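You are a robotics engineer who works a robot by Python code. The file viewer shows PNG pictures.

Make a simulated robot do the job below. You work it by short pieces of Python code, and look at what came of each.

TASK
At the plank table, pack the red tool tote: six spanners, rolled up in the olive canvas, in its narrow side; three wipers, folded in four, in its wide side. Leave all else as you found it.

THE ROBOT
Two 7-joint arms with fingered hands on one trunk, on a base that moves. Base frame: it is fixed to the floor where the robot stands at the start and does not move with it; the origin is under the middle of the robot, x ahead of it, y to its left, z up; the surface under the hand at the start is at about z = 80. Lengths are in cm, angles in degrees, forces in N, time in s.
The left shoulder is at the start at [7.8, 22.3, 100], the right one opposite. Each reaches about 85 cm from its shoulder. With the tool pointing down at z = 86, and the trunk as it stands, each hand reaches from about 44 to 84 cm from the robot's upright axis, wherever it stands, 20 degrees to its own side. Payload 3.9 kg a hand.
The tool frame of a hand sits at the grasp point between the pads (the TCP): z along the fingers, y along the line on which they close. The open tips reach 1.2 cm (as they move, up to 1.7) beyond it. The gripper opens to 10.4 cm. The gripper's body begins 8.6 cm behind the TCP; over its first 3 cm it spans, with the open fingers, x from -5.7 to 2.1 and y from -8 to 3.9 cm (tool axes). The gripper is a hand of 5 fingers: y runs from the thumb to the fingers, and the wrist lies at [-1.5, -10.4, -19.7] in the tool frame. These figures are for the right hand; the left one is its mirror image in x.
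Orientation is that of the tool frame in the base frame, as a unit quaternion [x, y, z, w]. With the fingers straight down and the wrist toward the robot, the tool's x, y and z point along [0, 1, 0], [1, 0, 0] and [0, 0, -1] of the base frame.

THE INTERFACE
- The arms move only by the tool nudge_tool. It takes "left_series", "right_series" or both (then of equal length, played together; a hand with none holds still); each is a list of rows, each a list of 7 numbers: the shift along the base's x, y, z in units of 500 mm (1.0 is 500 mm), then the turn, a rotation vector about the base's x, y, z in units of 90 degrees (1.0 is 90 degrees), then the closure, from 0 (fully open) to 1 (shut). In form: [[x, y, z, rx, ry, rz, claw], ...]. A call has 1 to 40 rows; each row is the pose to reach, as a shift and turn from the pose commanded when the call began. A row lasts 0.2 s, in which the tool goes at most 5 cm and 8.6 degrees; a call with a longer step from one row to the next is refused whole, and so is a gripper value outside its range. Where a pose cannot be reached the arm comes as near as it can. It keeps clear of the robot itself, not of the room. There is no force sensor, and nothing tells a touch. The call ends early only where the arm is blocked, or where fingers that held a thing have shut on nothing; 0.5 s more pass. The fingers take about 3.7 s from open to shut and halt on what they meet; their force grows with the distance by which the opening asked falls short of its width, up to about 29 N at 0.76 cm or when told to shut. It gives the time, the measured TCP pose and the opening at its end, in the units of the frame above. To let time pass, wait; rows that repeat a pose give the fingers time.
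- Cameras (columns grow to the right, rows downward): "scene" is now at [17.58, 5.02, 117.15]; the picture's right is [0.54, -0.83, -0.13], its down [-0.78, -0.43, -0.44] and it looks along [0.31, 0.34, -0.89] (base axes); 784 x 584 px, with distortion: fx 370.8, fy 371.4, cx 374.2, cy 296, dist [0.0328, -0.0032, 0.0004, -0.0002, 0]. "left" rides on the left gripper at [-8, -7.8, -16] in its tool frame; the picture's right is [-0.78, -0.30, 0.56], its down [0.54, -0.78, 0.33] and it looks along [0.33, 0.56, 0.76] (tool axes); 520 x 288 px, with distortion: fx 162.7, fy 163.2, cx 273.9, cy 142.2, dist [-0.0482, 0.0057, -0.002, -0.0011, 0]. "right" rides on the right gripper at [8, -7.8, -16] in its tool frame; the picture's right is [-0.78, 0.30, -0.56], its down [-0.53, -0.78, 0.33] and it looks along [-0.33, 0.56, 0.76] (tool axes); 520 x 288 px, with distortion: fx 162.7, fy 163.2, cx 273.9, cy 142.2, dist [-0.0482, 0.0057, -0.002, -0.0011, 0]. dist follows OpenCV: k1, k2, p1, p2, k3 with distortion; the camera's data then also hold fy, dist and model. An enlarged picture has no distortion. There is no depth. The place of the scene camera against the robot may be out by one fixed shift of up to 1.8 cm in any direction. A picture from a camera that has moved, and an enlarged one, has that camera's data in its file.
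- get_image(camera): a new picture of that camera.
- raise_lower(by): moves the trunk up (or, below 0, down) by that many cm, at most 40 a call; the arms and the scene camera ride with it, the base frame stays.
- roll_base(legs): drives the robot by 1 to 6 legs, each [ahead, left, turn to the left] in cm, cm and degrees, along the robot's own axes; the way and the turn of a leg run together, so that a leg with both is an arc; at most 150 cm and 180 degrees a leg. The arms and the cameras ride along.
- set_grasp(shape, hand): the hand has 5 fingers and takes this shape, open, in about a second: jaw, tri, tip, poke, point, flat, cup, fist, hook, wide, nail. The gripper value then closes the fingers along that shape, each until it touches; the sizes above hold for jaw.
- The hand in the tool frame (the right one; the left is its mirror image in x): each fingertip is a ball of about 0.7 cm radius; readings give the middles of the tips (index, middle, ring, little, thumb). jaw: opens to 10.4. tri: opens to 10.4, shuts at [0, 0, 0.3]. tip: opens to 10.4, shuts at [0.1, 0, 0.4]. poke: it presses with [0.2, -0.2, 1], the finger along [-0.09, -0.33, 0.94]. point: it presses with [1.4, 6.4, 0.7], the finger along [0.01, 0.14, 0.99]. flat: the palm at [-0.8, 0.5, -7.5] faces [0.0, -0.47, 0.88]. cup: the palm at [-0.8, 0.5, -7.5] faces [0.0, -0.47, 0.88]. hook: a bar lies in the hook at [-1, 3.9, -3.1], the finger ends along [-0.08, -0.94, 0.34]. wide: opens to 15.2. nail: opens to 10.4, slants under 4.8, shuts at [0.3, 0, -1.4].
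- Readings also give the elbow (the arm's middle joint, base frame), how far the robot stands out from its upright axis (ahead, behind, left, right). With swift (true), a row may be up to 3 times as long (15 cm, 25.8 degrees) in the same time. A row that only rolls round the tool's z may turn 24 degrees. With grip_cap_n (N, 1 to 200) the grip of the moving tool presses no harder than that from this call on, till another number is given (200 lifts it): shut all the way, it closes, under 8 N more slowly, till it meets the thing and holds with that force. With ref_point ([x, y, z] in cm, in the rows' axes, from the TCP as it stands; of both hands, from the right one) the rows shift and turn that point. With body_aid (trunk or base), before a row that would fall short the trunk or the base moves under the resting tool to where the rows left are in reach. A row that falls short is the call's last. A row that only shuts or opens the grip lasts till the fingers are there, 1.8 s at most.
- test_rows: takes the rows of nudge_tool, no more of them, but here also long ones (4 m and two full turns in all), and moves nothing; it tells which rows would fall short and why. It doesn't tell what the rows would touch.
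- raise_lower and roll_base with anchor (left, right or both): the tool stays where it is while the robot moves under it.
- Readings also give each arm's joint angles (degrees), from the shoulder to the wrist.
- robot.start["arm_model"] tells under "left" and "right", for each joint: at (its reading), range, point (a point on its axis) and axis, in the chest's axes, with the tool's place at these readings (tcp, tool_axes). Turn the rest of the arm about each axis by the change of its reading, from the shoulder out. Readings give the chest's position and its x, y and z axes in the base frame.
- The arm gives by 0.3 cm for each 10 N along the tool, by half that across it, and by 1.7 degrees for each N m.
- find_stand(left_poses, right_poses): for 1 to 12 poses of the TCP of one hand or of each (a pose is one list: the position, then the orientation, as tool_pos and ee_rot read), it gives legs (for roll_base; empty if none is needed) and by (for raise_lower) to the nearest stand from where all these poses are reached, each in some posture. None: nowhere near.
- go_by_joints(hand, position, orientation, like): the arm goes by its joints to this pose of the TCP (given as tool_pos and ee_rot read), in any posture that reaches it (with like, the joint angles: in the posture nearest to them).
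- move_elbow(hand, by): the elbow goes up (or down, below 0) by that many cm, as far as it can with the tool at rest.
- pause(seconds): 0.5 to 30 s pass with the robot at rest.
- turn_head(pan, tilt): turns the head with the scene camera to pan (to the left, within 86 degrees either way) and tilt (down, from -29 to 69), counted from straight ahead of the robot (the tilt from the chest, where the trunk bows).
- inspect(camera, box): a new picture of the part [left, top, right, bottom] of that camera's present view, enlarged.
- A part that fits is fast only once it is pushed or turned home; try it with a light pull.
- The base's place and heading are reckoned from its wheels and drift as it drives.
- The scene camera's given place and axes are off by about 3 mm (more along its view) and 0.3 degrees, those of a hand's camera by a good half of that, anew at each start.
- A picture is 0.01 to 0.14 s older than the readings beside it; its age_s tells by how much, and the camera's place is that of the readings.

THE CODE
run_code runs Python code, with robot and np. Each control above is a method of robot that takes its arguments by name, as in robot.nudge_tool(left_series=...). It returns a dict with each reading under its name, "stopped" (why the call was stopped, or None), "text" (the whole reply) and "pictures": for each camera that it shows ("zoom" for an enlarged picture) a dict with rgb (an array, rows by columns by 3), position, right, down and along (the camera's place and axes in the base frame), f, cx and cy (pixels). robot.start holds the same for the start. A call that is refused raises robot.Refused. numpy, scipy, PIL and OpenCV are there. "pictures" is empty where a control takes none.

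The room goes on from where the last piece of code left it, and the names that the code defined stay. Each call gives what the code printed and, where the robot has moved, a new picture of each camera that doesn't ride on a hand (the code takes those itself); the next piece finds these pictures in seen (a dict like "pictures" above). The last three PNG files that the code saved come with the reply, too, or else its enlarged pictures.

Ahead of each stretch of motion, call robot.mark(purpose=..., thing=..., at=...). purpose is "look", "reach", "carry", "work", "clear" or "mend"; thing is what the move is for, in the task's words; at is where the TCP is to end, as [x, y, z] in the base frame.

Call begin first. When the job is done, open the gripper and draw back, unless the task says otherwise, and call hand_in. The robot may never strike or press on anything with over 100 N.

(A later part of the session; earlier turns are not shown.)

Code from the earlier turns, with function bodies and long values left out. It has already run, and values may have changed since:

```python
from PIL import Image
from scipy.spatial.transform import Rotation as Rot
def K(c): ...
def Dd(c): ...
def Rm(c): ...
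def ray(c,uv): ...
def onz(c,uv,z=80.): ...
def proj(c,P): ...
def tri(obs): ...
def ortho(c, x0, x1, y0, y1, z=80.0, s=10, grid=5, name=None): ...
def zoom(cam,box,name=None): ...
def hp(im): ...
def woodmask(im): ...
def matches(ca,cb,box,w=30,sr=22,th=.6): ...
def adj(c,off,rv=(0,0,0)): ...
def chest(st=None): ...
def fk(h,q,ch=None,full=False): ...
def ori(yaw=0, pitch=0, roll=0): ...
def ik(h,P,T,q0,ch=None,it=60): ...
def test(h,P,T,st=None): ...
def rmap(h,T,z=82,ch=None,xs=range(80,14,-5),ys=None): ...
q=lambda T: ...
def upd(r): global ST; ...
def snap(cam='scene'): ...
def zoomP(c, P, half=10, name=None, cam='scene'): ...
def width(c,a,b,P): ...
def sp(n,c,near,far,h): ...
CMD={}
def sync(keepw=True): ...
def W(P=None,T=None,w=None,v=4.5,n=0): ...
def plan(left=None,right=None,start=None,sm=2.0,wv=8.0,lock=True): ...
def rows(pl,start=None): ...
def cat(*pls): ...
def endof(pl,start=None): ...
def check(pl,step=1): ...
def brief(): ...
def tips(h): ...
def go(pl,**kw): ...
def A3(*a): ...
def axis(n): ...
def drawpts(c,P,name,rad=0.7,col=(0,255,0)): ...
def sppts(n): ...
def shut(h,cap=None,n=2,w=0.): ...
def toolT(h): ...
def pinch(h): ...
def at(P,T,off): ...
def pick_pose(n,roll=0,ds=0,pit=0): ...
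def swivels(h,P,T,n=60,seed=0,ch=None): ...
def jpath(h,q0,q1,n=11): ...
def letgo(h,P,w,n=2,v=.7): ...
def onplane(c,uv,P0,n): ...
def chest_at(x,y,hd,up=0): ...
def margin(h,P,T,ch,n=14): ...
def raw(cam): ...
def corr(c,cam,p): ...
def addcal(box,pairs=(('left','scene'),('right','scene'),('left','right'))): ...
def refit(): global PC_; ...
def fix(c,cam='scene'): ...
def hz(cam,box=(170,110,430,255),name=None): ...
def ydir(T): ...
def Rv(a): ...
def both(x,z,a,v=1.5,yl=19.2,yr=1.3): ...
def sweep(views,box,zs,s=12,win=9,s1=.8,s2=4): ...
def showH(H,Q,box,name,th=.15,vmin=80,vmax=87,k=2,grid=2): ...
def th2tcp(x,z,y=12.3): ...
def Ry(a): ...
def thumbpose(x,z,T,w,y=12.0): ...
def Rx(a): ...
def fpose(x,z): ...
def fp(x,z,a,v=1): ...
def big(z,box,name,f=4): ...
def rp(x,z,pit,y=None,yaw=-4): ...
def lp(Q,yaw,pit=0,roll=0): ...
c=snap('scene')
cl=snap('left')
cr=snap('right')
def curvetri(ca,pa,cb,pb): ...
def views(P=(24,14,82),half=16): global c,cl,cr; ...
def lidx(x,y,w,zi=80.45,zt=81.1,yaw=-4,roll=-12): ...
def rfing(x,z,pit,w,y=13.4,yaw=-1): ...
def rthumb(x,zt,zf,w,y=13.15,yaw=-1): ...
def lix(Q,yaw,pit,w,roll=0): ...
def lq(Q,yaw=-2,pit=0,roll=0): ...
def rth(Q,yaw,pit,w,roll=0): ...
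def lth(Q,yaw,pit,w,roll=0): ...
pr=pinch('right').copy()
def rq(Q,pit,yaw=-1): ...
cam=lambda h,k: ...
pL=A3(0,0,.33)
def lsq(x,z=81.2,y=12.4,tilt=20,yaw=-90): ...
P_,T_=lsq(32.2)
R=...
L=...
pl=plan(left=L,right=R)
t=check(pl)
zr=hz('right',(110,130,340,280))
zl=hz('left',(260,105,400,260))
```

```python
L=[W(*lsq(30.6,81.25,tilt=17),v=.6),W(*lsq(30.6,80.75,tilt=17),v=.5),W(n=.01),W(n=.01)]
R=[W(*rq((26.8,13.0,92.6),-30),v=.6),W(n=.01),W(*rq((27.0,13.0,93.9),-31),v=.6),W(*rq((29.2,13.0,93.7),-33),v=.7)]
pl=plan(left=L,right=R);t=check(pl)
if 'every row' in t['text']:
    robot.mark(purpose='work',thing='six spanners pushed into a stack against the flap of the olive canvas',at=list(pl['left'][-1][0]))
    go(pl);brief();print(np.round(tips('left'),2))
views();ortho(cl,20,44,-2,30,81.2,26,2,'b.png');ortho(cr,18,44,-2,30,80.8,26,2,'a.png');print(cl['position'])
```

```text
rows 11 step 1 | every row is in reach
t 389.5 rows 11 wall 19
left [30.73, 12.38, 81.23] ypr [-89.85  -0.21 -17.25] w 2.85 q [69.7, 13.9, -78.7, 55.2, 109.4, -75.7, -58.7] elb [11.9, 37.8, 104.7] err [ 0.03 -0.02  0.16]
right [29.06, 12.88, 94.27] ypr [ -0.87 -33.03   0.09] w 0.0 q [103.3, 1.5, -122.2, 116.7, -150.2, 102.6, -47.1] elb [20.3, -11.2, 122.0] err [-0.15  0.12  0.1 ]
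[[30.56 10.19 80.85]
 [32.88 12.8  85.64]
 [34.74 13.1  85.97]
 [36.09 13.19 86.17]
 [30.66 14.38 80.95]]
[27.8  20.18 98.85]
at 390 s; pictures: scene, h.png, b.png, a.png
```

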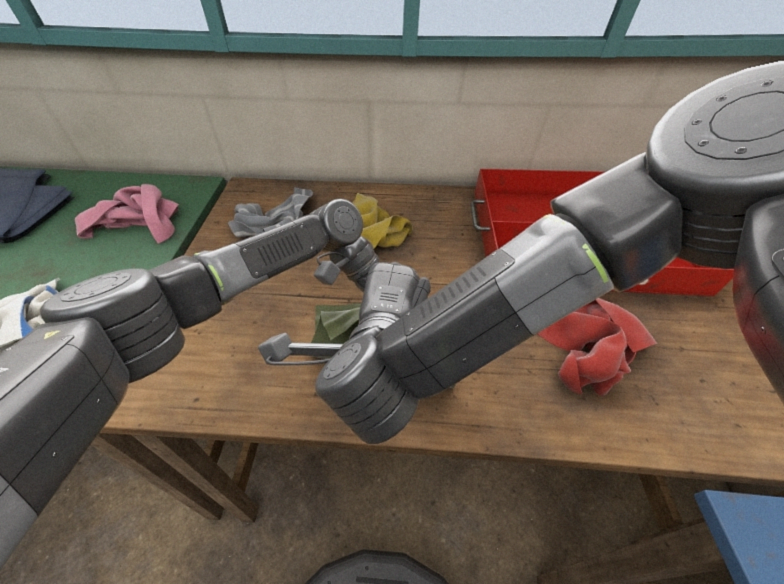

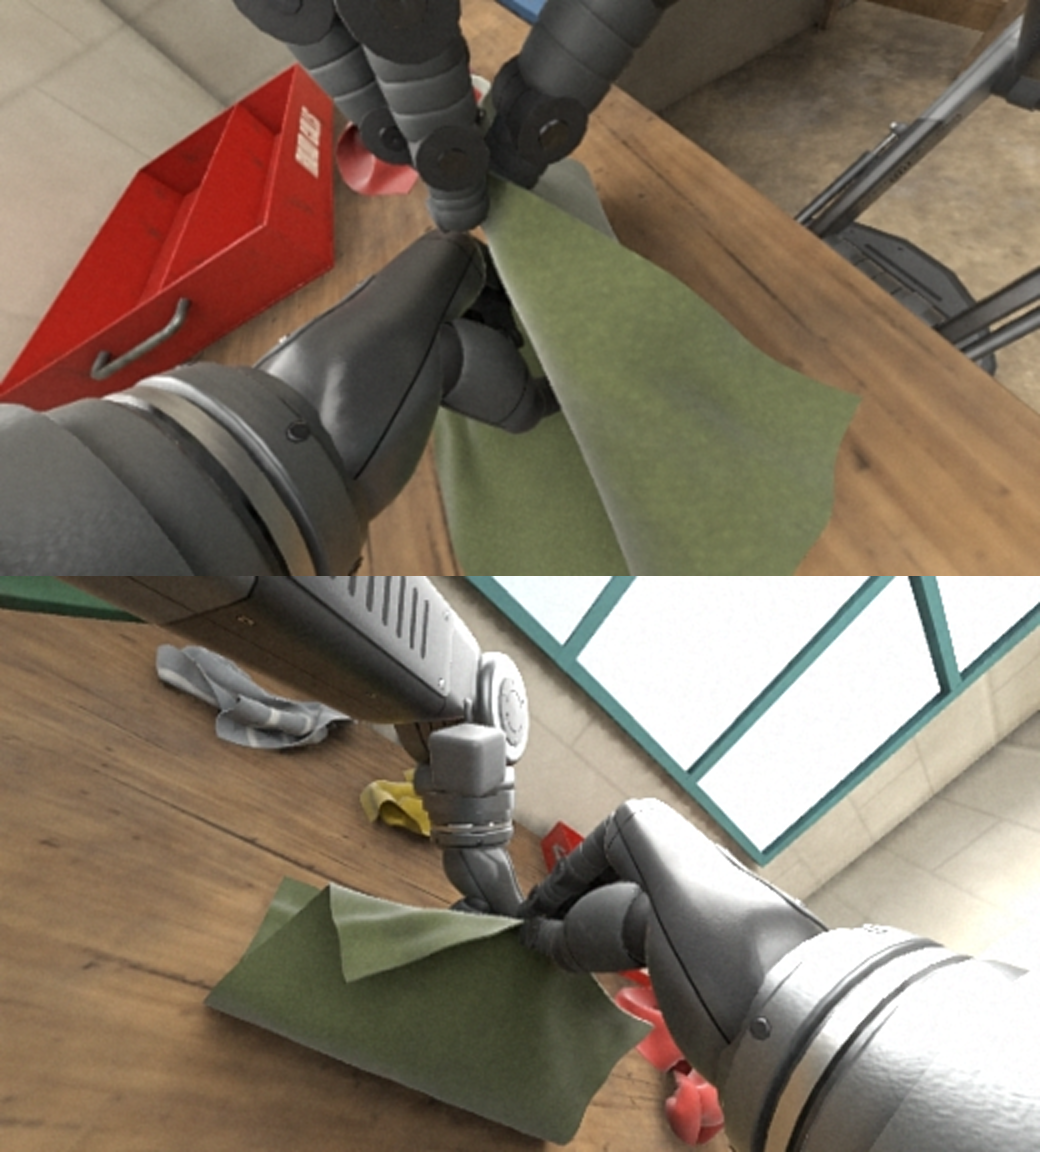

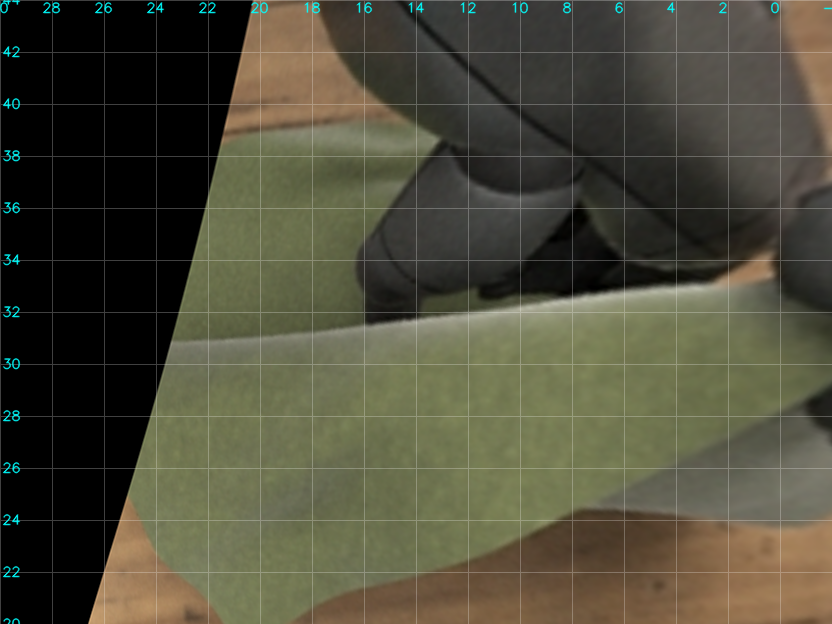

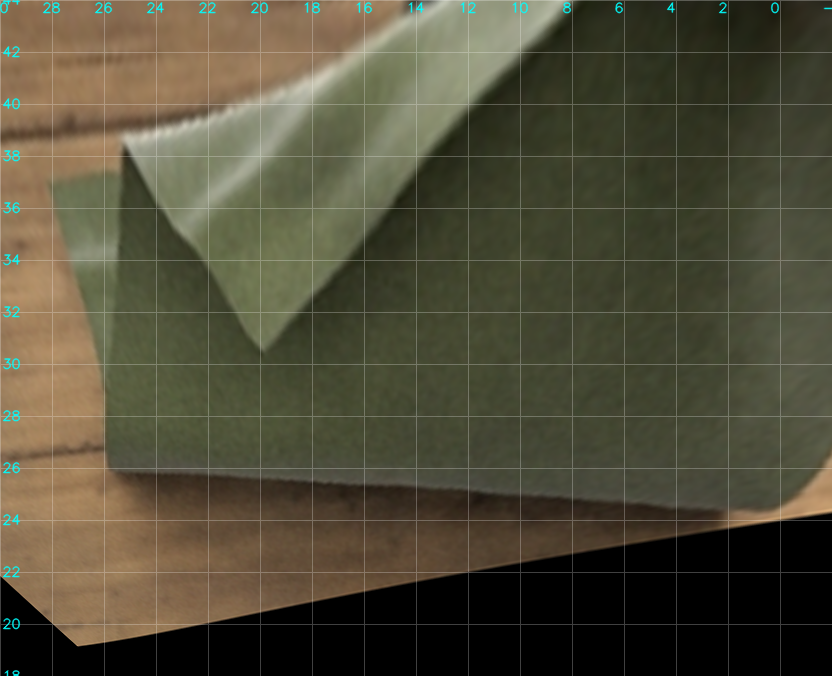

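```python
brief()
views()
print(CMD)
```

```text
left [30.73, 12.38, 81.23] ypr [-89.85  -0.21 -17.25] w 2.85 q [69.7, 13.9, -78.7, 55.2, 109.4, -75.7, -58.7] elb [11.9, 37.8, 104.7] err [ 0.03 -0.02  0.16]
right [29.06, 12.88, 94.27] ypr [ -0.87 -33.03   0.09] w 0.0 q [103.3, 1.5, -122.2, 116.7, -150.2, 102.6, -47.1] elb [20.3, -11.2, 122.0] err [-0.15  0.12  0.1 ]
{'left': [array([30.7 , 12.4 , 81.07]), array([[ 0.96,  0.  , -0.29],
       [ 0.  , -1.  , -0.  ],
       [-0.29, -0.  , -0.96]]), np.float64(3.2)], 'right': [array([29.21, 12.76, 94.17]), array([[ 0.02,  0.84,  0.54],
       [ 1.  , -0.01, -0.01],
       [-0.  ,  0.54, -0.84]]), np.float64(0.0)]}
at 390 s; pictures: h.png
```

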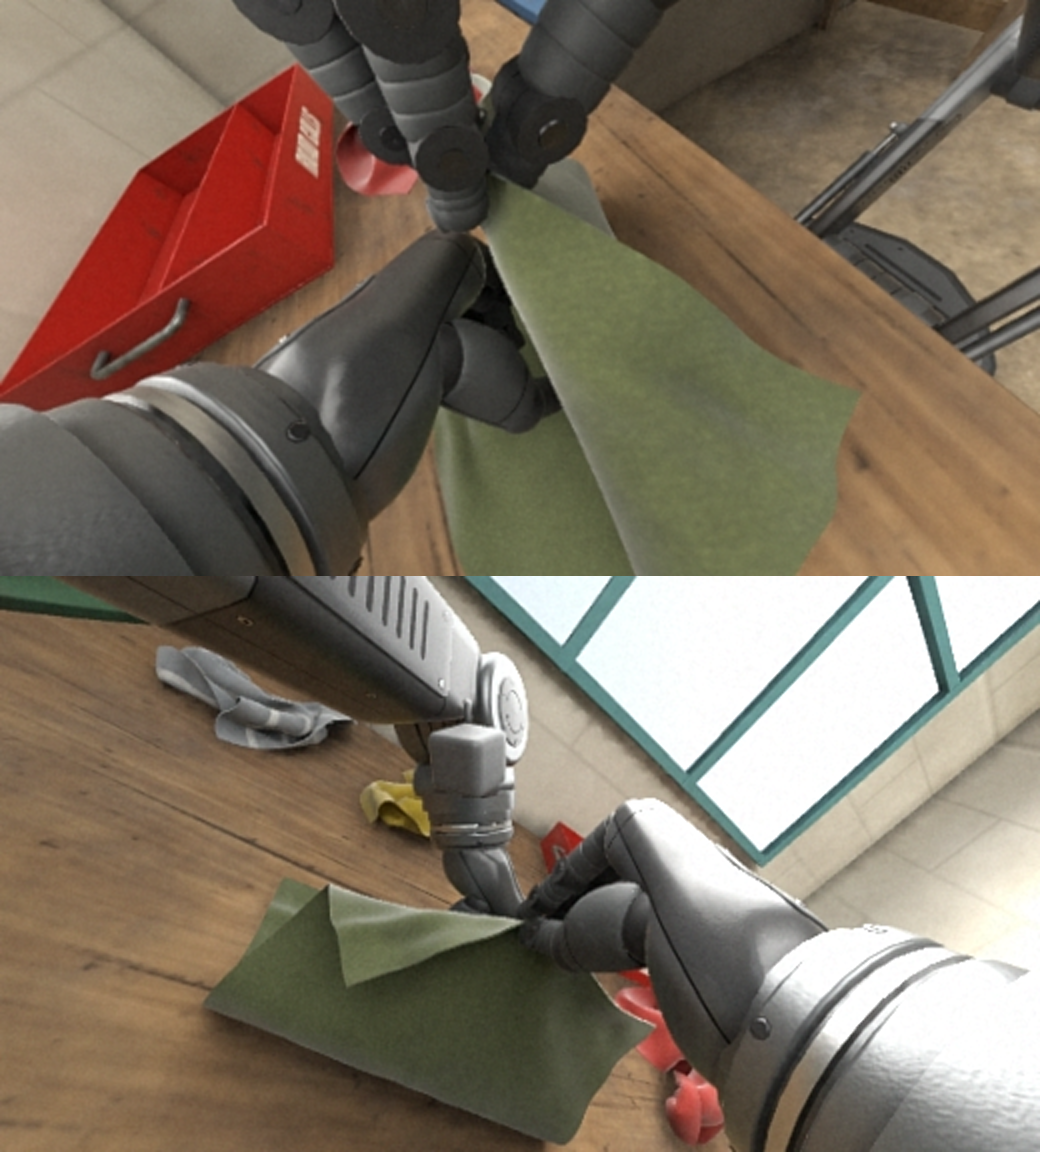

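```python
Image.fromarray(c['rgb']).resize((1176,876),Image.BICUBIC).save('s.png')
z=zoomP(c,(30,13,84),18,'z.png')
print(tips('left'),tips('right'),pr,pL)
```

```text
[[30.56 10.19 80.85]
 [32.88 12.8  85.64]
 [34.74 13.1  85.97]
 [36.09 13.19 86.17]
 [30.66 14.38 80.95]] [[29.48 13.48 94.11]
 [29.6  11.74 93.96]
 [28.97 10.1  94.29]
 [28.52  8.64 95.33]
 [28.73 12.7  93.52]] [ 0.24 -0.27  0.39] [0.   0.   0.33]
at 390 s; pictures: s.png, z.png
```

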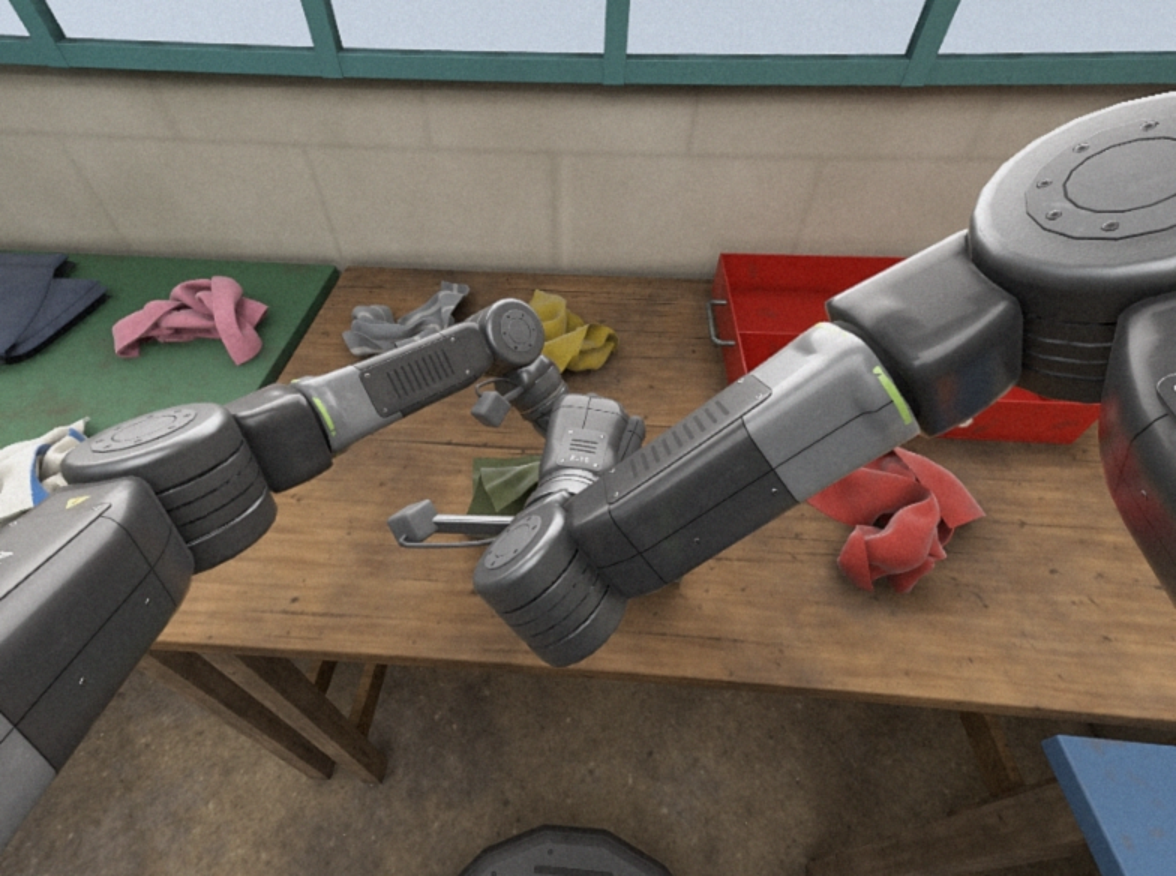

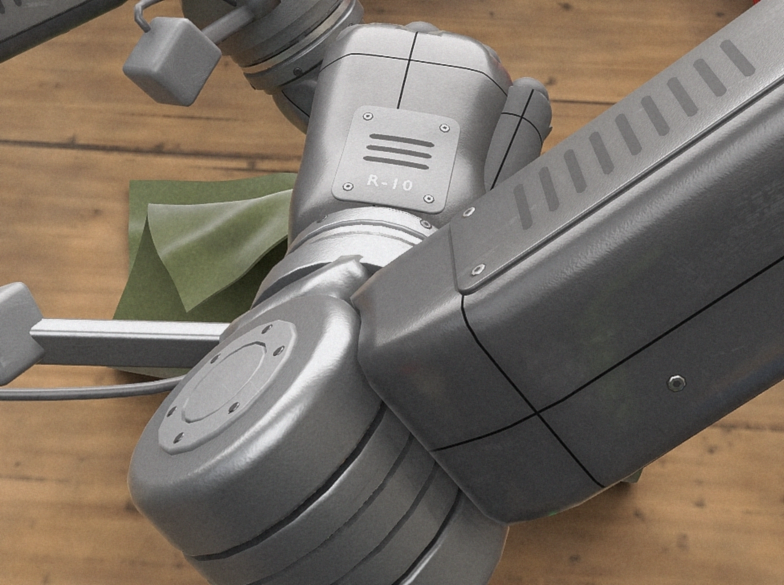

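```python
z1=hz('left',(200,100,360,190),'a.png')
z2=hz('right',(90,130,350,275),'b.png')
print(z1['rgb'].shape)
im=z1['rgb'].astype(float)/255
Image.fromarray((np.clip(im**.55,0,1)*255).astype('u1')).save('a.png')
```

```text
(289, 520, 3)
at 390 s; pictures: b.png, a.png
```

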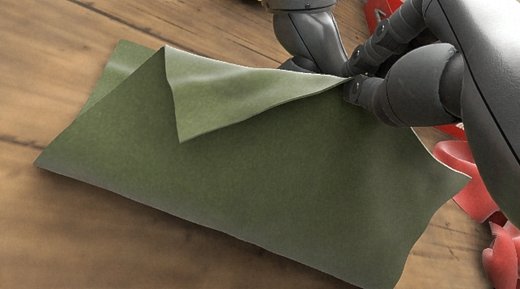

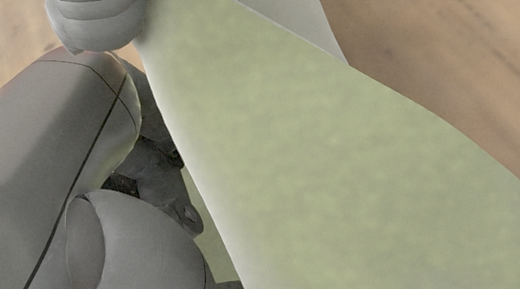

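```python
robot.mark(purpose='clear',thing='spanners',at=[35.5,15,84])
P,T=rq((26.5,13,93.75),-33)
pl1=plan(right=[W(P,T,v=1.2)],left=[W(n=1)],sm=1)
s=endof(pl1)
pl2=plan(left=[W(*lsq(31.3,81.7,12.4,17),v=.5),W(*lsq(35.5,84,15,8),v=2.5)],right=[W(n=1),W(n=1)],start=s,sm=1)
pl=cat(pl1,pl2);check(pl)
go(pl);brief();views()
z1=hz('left',(200,100,400,212),'a.png');big(z1,(0,0,520,289),'a.png',2)
```

```text
rows 10 step 1 | every row is in reach
t 392.7 rows 10 wall 18
left [35.59, 14.99, 84.47] ypr [-89.86  -0.33  -8.14] w 3.29 q [73.4, 14.9, -75.8, 52.6, 107.0, -75.1, -64.3] elb [12.4, 38.5, 106.8] err [ 0.04 -0.01  0.14]
right [26.4, 12.91, 94.33] ypr [ -0.87 -33.03   0.09] w 0.0 q [102.6, -0.4, -121.3, 119.9, -148.9, 107.4, -44.9] elb [20.2, -10.1, 121.6] err [-0.11  0.15  0.11]
at 393 s; pictures: scene, h.png, a.png
```

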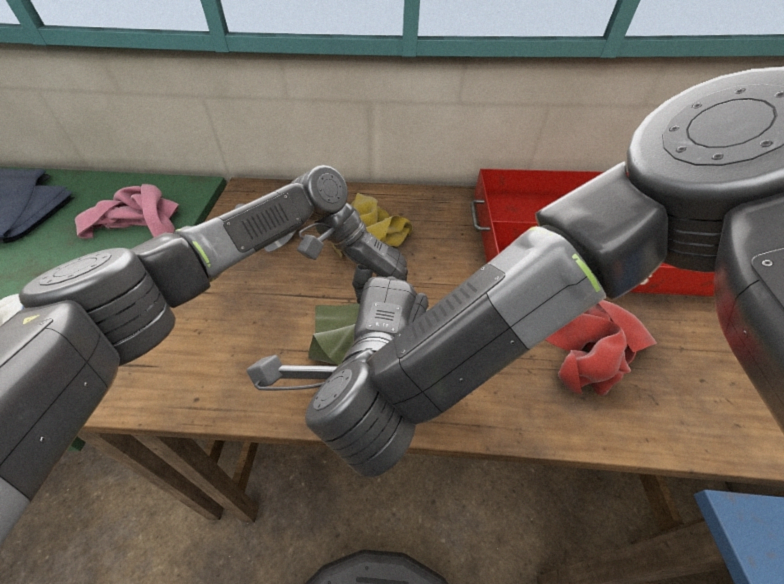

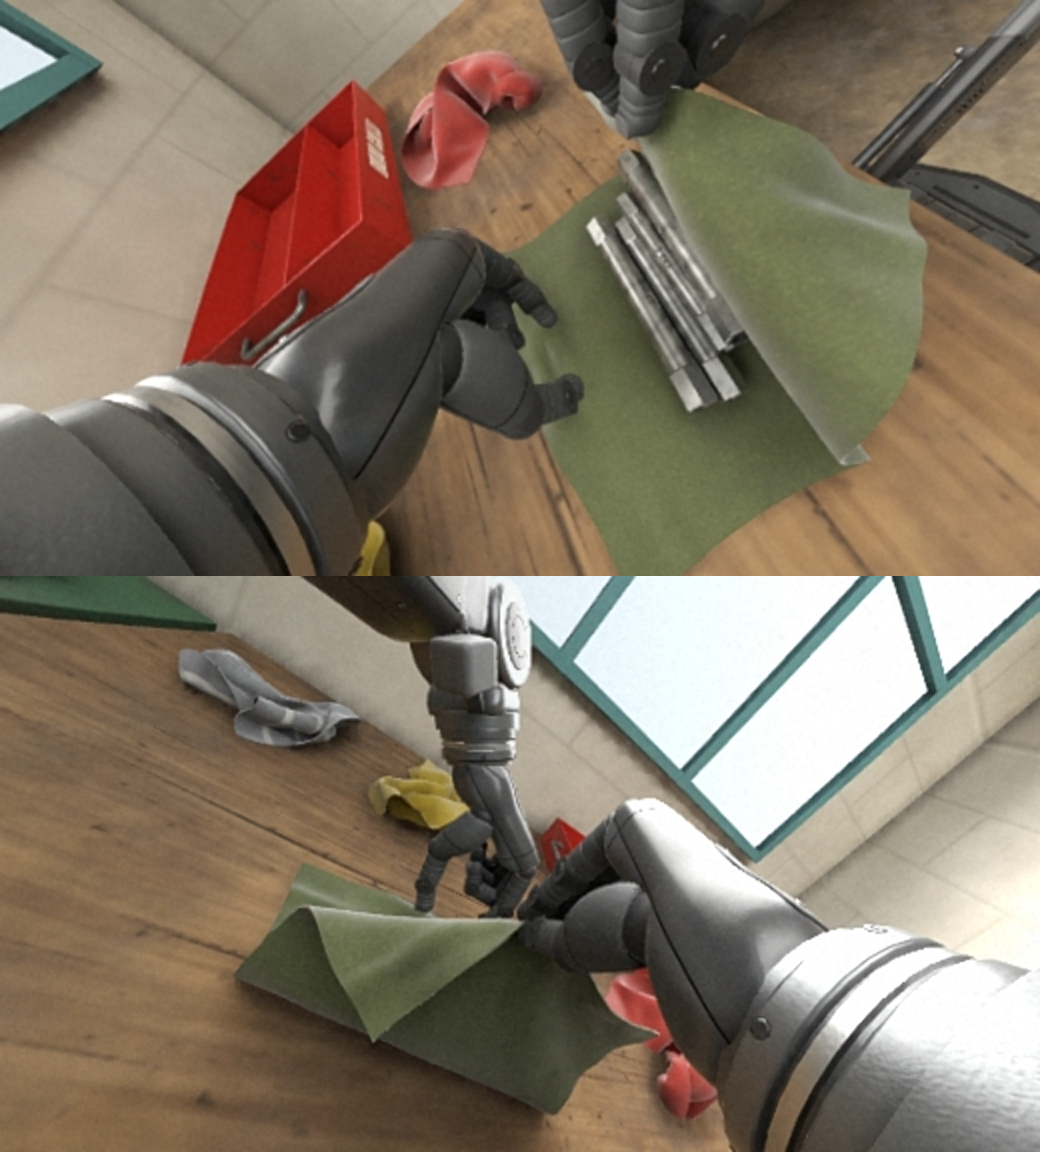

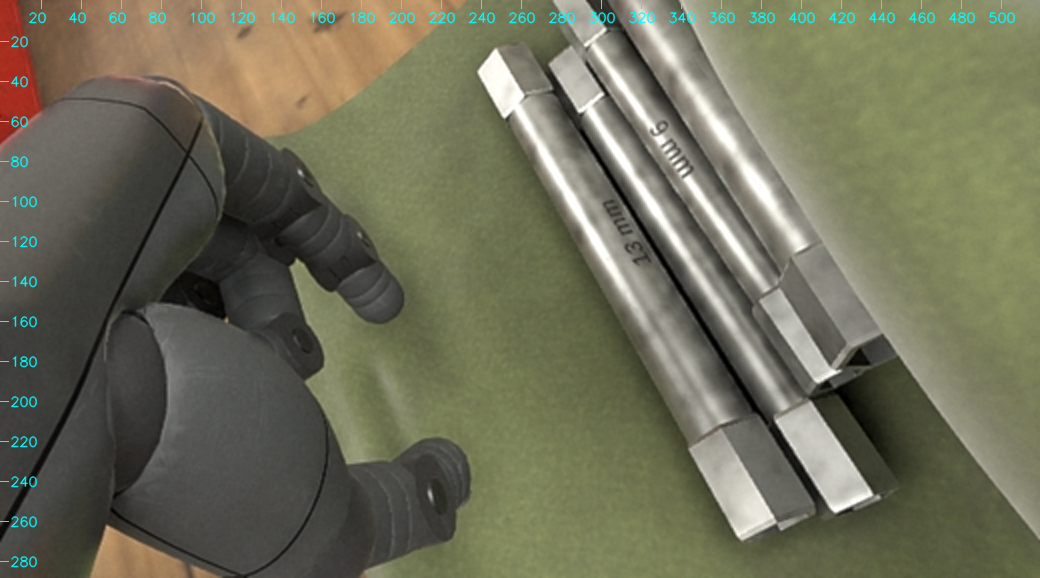

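```python
za=hz('left',(280,60,400,128),'b.png');big(za,(0,0,520,289),'b.png',2)
for nm,uv,zz in [('C near',(390,258),81.1),('C far',(255,30),81.1),('A near',(428,247),81.0),('A far',(285,32),81.0),('D near',(410,186),82.1),('E near',(432,180),82.6)]:
    print(nm,onz(z1,uv,zz).round(1),onz(z1,uv,zz+.5).round(1))
ortho(cl,20,44,-4,32,z=80.2,s=25,grid=2,name='o.png')
print(cl['position'])
```

```text
C near [29.6 20.7 81.1] [29.6 20.7 81.6]
C far [29.7  6.  81.1] [29.7  6.4 81.6]
A near [28.  20.8 81. ] [28.  20.9 81.5]
A far [28.2  7.2 81. ] [28.3  7.6 81.5]
D near [27.4 18.5 82.1] [27.4 18.6 82.6]
E near [26.6 18.8 82.6] [26.7 18.9 83.1]
[ 29.89  22.79 101.38]
at 393 s; pictures: b.png, o.png
```

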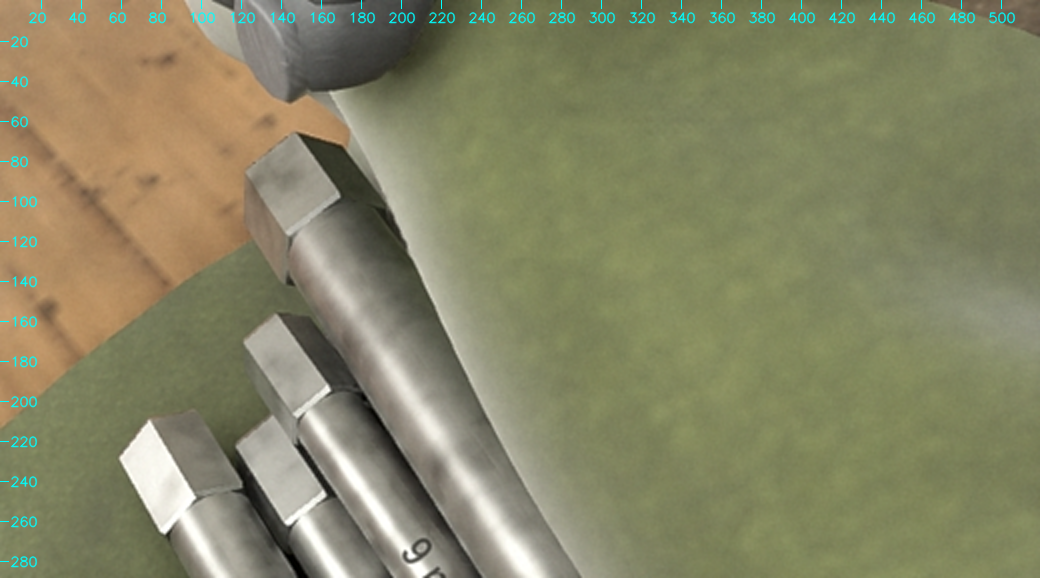

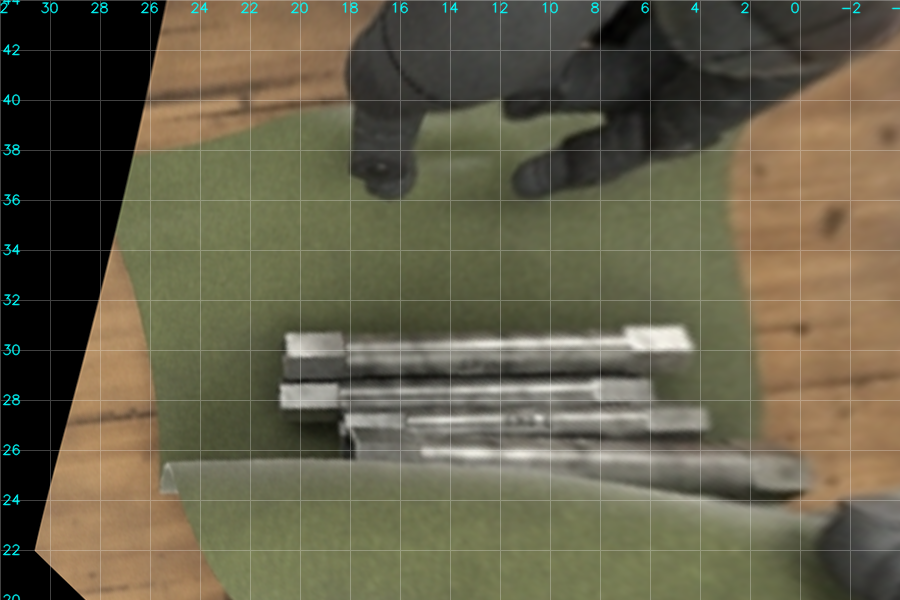

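```python
zb=hz('left',(235,110,365,288),'a.png') if False else None
zb=hz('left',(230,170,400,288),'a.png');big(zb,(0,0,zb['rgb'].shape[1],zb['rgb'].shape[0]),'a.png',2)
zc=hz('right',(120,130,280,220),'b.png');big(zc,(0,0,zc['rgb'].shape[1],zc['rgb'].shape[0]),'b.png',2)
zs=zoomP(c,(36,18,80),10,'z.png')
```

```text
at 393 s; pictures: a.png, b.png, z.png
```

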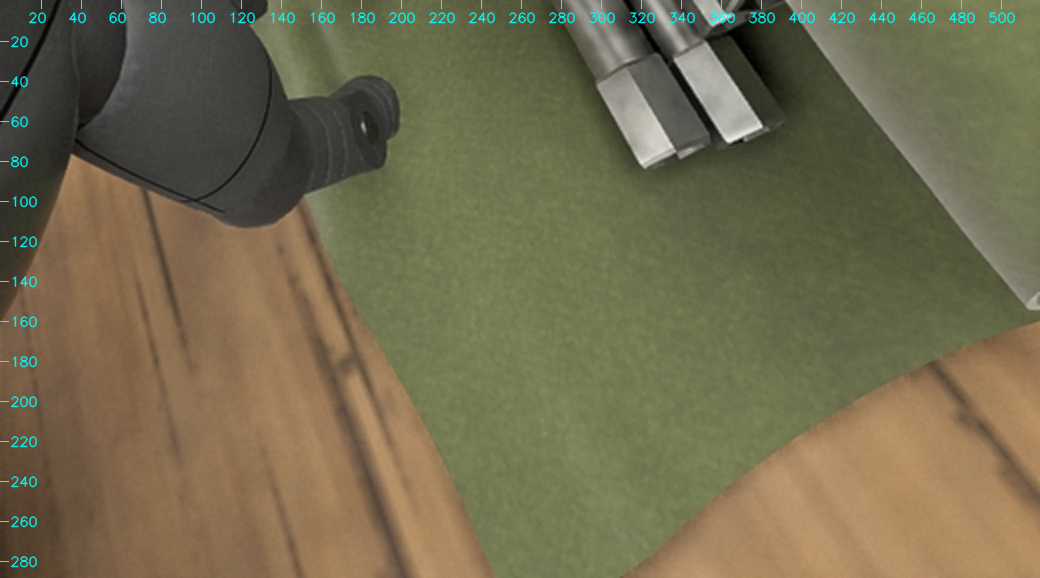

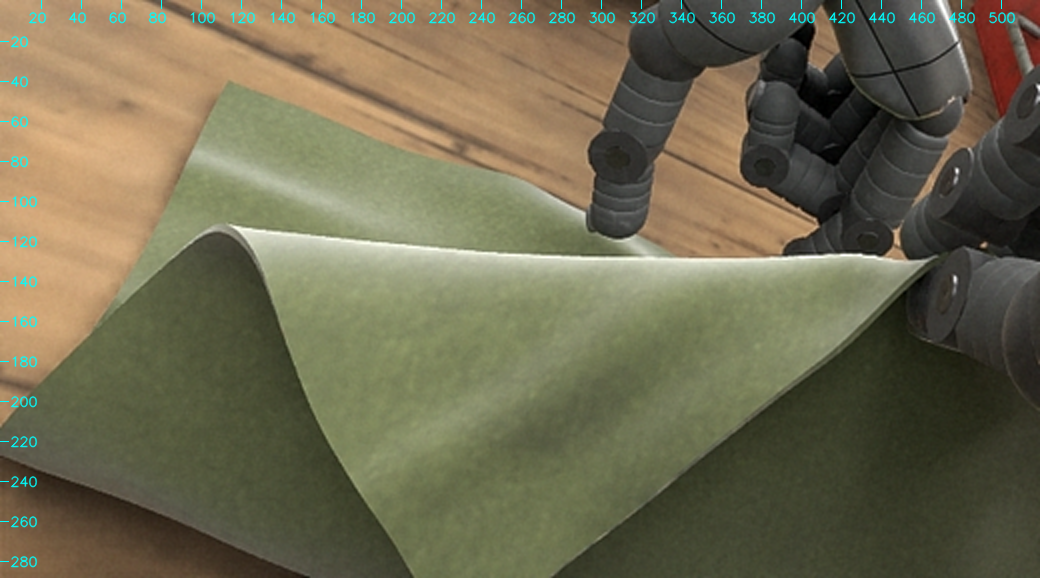

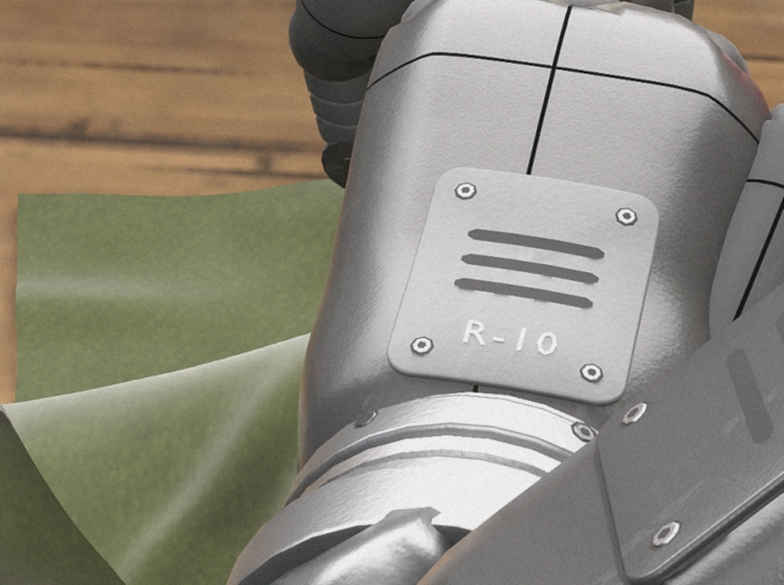

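```python
print(c['position'],cr['position'])
edgeL=[(151,98),(160,117),(170,140),(182,165),(200,192),(220,228),(247,287)]
print('right-left');curvetri(zc,[(115,41),(160,59),(200,74),(240,83),(260,89),(280,100),(292,106)],zb,edgeL)
print('scene-left');curvetri(zs,[(100,194),(200,196),(250,189),(300,182),(328,179)],zb,edgeL)
zd=hz('left',(225,115,315,215),'a.png');big(zd,(0,0,zd['rgb'].shape[1],zd['rgb'].shape[0]),'a.png',2)
print(zd['rgb'].shape)
```

```text
[ -5.95   8.09 135.15] [ 11.09  21.03 103.61]
right-left
(115, 41) [37.8 27.7 79.9] 0.6
(160, 59) [37.9 25.8 80.1] 0.01
(200, 74) [38.5 23.6 79.9] 0.01
(240, 83) [39.1 21.4 80.2] 0.0
(260, 89) [39.3 20.2 80.4] 0.01
(280, 100) [39.7 18.7 80. ] 0.0
(292, 106) [40.  17.8 79.8] 0.04
scene-left
(100, 194) [37.9 26.3 80. ] 0.01
(200, 196) [38.5 23.8 79.7] 0.01
(250, 189) [38.9 22.5 79.8] 0.01
(300, 182) [39.2 21.2 80. ] 0.01
(328, 179) [39.3 20.5 80.2] 0.0
(289, 520, 3)
at 393 s; pictures: a.png
```

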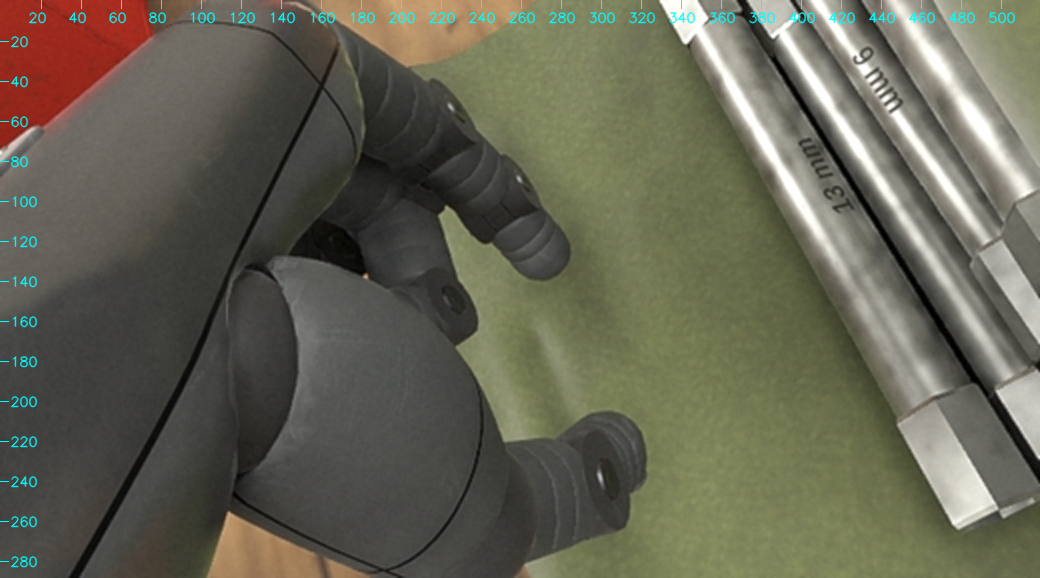

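```python
ze=hz('left',(335,148,405,187),'a.png')
im=ze['rgb'].astype(float)/255;ze2=dict(ze);ze2['rgb']=(np.clip(im**.6,0,1)*255).astype('u1')
big(ze2,(0,0,520,289),'a.png',2)
```

```text
at 393 s; pictures: a.png
```

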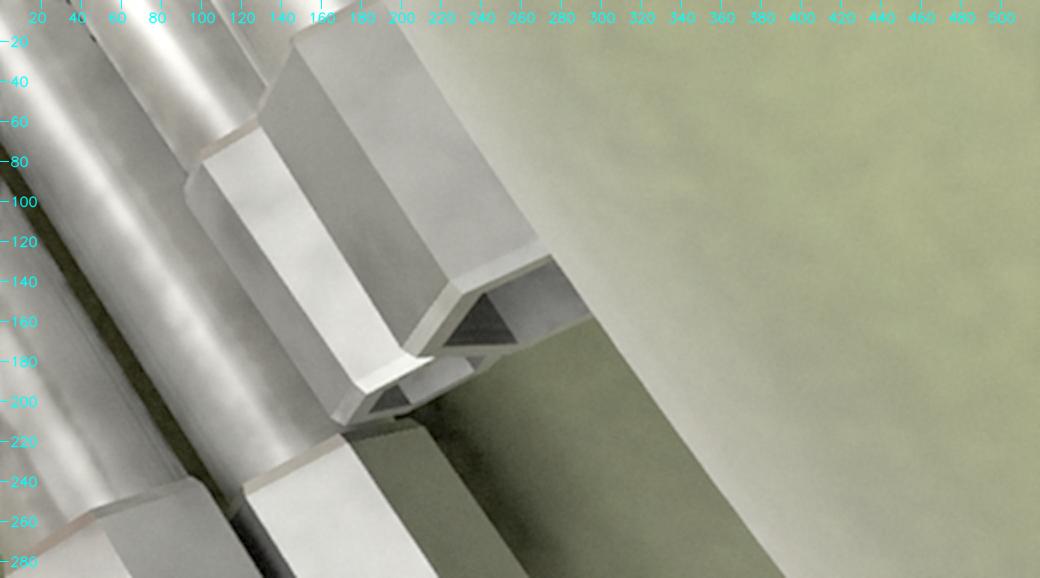

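```python
def lpin(xt,w,y=15,z=80.55,roll=-25,pit=0.5,yaw=0):
    # pose by the thumb tip
    return lth((xt,y,z),yaw,pit,w,roll)
w0=5.5
Pp,Tp=lpin(32.3,w0)
print(Pp, Pp+Tp@A3(0,w0/2+.75,.36), cam('left',[Pp,Tp]), Pp+Tp@A3(1.5,-10.4,-19.7))
Pr,Tr=rq((20.2,13,92.7),-33)
Tm=ori(-45,10,-18)
plA=plan(left=[W((36.5,16,85),Tm,4.5),W(Pp+A3(0,0,2.2),Tp,w0),W(Pp,Tp,v=1.2)],right=[W(Pr,Tr,v=1),W(n=1),W(n=1)],sm=1.5)
t=check(plA)
ws=np.linspace(w0,0,11)[1:]
plB={'left':[[*lpin(32.3+.8*(1-w/w0),w),w] for w in ws],'right':[[Pr,Tr,0.]]*10}
t=check(cat(plA,plB))
for k in plA['left'][::2]: print(k[0].round(1),cam('left',k).round(1),(k[0]+k[1]@A3(1.5,-10.4,-19.7)).round(1))
print(cam('left',plB['left'][-1]).round(1))
```

```text
[35.8  15.12 80.77] [39.3  14.97 80.42] [28.16 14.63 98.72] [25.55 24.8  98.08]
rows 16 step 1 | every row is in reach
rows 26 step 1 | every row is in reach
[35.6 15.1 84.4] [ 29.8  22.5 101.4] [ 39.6  25.5 103.7]
[35.9 15.3 84.6] [ 29.7  20.9 102.2] [ 38.8  26.1 103.9]
[36.2 15.6 84.8] [ 30.2  19.2 103. ] [ 37.8  26.4 104.3]
[36.4 15.9 84.9] [ 31.1  17.7 103.6] [ 36.8  26.4 104.7]
[36.3 15.8 84.4] [ 30.3  16.8 103. ] [ 33.7  26.8 103.7]
[36.1 15.5 83.8] [ 29.2  16.  102. ] [ 29.8  26.5 102.2]
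[35.9 15.2 83. ] [ 28.3  14.9 101. ] [ 26.3  25.2 100.6]
[35.8 15.1 81.2] [28.2 14.6 99.1] [25.6 24.8 98.5]
[26.2 14.6 98.7]
at 393 s; pictures: scene
```

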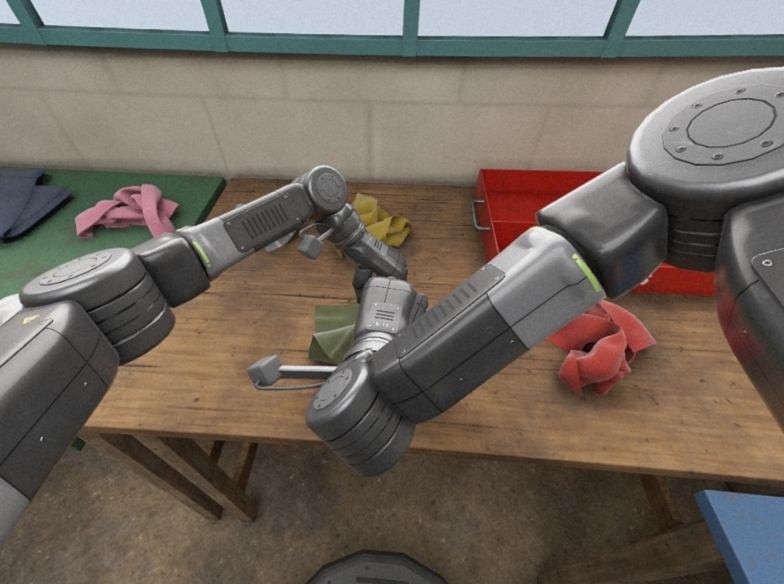

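```python
Pr,Tr=rq((20.8,13,93.7),-33)
plA=plan(left=[W((36.5,16,85),Tm,4.5),W(Pp+A3(0,0,2.2),Tp,w0),W(Pp,Tp,v=1.2)],right=[W(Pr,Tr,v=1),W(n=1),W(n=1)],sm=1.5)
robot.mark(purpose='reach',thing='olive canvas',at=list(Pp.round(1)))
go(plA);brief();print(tips('left'));views()
```

```text
t 396.6 rows 16 wall 31
left [35.82, 15.12, 81.19] ypr [ -0.01   0.41 -25.22] w 5.47 q [66.5, 33.2, -86.7, 92.6, 42.8, -42.1, 75.3] elb [6.4, 47.6, 104.5] err [0.02 0.   0.42]
right [20.64, 12.99, 94.32] ypr [ -0.81 -33.13   0.16] w 0.0 q [103.7, -8.0, -121.6, 125.5, -141.4, 115.0, -35.3] elb [19.0, -5.9, 122.2] err [-0.17  0.23  0.15]
[[39.24 14.95 80.83]
 [35.44 18.04 85.  ]
 [35.18 19.86 85.21]
 [34.97 21.09 85.19]
 [32.27 14.99 80.98]]
at 397 s; pictures: scene, h.png
```

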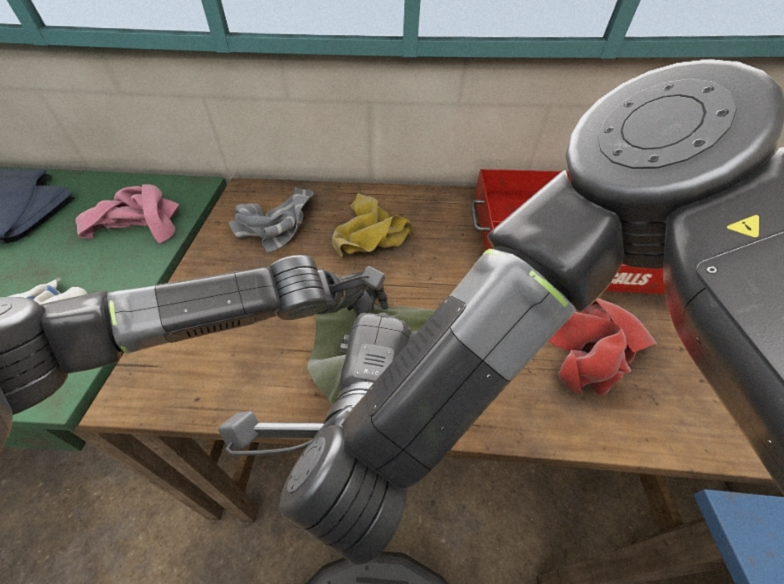

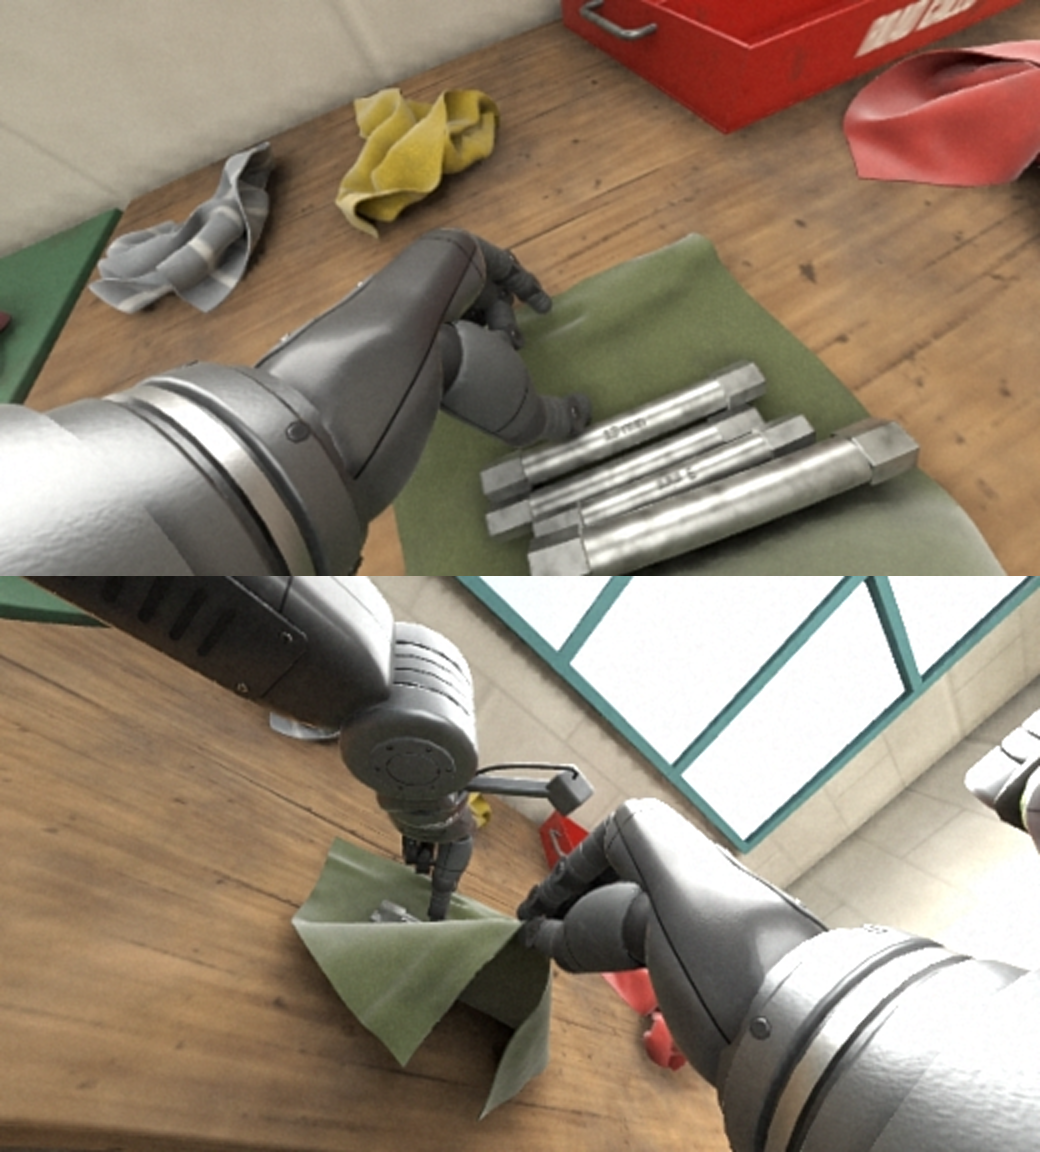

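```python
zf=hz('left',(235,125,335,181),'a.png');big(zf,(0,0,520,289),'a.png',2)
print(proj(zf,tips('left')[0]),proj(zf,tips('left')[0]-A3(0,0,.6)))
ortho(cl,20,44,-2,28,z=80.2,s=25,grid=2,name='o.png');
```

```text
[186.53 126.83] [190.77 137.9 ]
at 397 s; pictures: a.png, o.png
```

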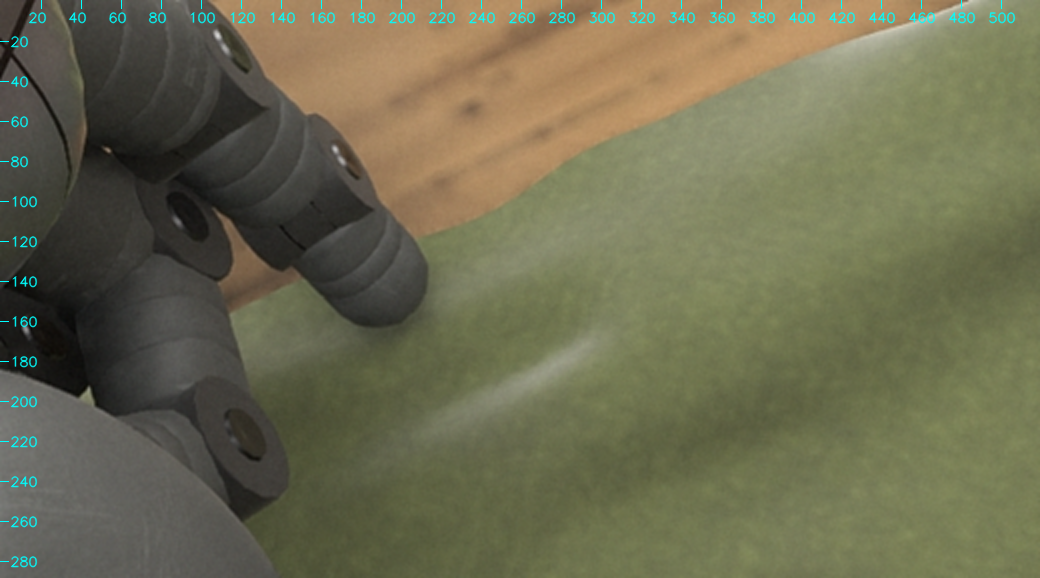

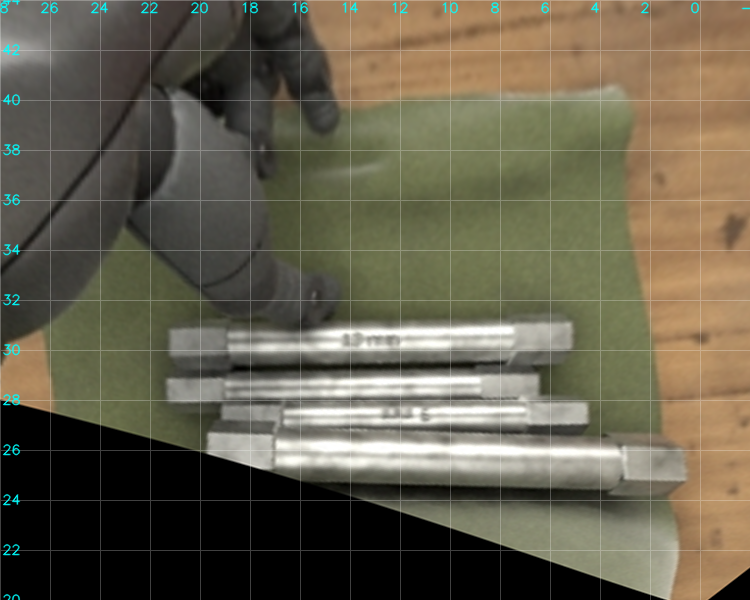

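```python
robot.mark(purpose='work',thing='olive canvas',at=[33.9,15.1,80.8])
ws=list(np.linspace(w0,0,11)[1:])+[0.]
plB={'left':[[*lpin(32.3+.8*(1-w/w0),w),w] for w in ws]}
go(plB,grip_cap_n=16);shut('left',None,1);brief();print(tips('left'));views()
```

```text
t 399.9 rows 11 wall 25
t 400.7 rows 1 wall 7
left [33.87, 15.12, 81.07] ypr [ -0.01   0.41 -25.22] w 0.79 q [64.7, 35.3, -86.0, 97.3, 39.5, -43.9, 78.0] elb [5.4, 48.5, 104.0] err [0.02 0.   0.27]
right [20.68, 12.99, 94.31] ypr [ -0.78 -33.05   0.06] w 0.0 q [103.7, -8.0, -121.6, 125.4, -141.4, 115.0, -35.3] elb [19.0, -6.0, 122.2] err [-0.13  0.23  0.14]
[[34.61 14.9  80.85]
 [33.69 18.35 86.05]
 [33.36 20.19 85.99]
 [33.31 21.55 85.89]
 [33.26 14.95 80.95]]
at 401 s; pictures: scene, h.png
```

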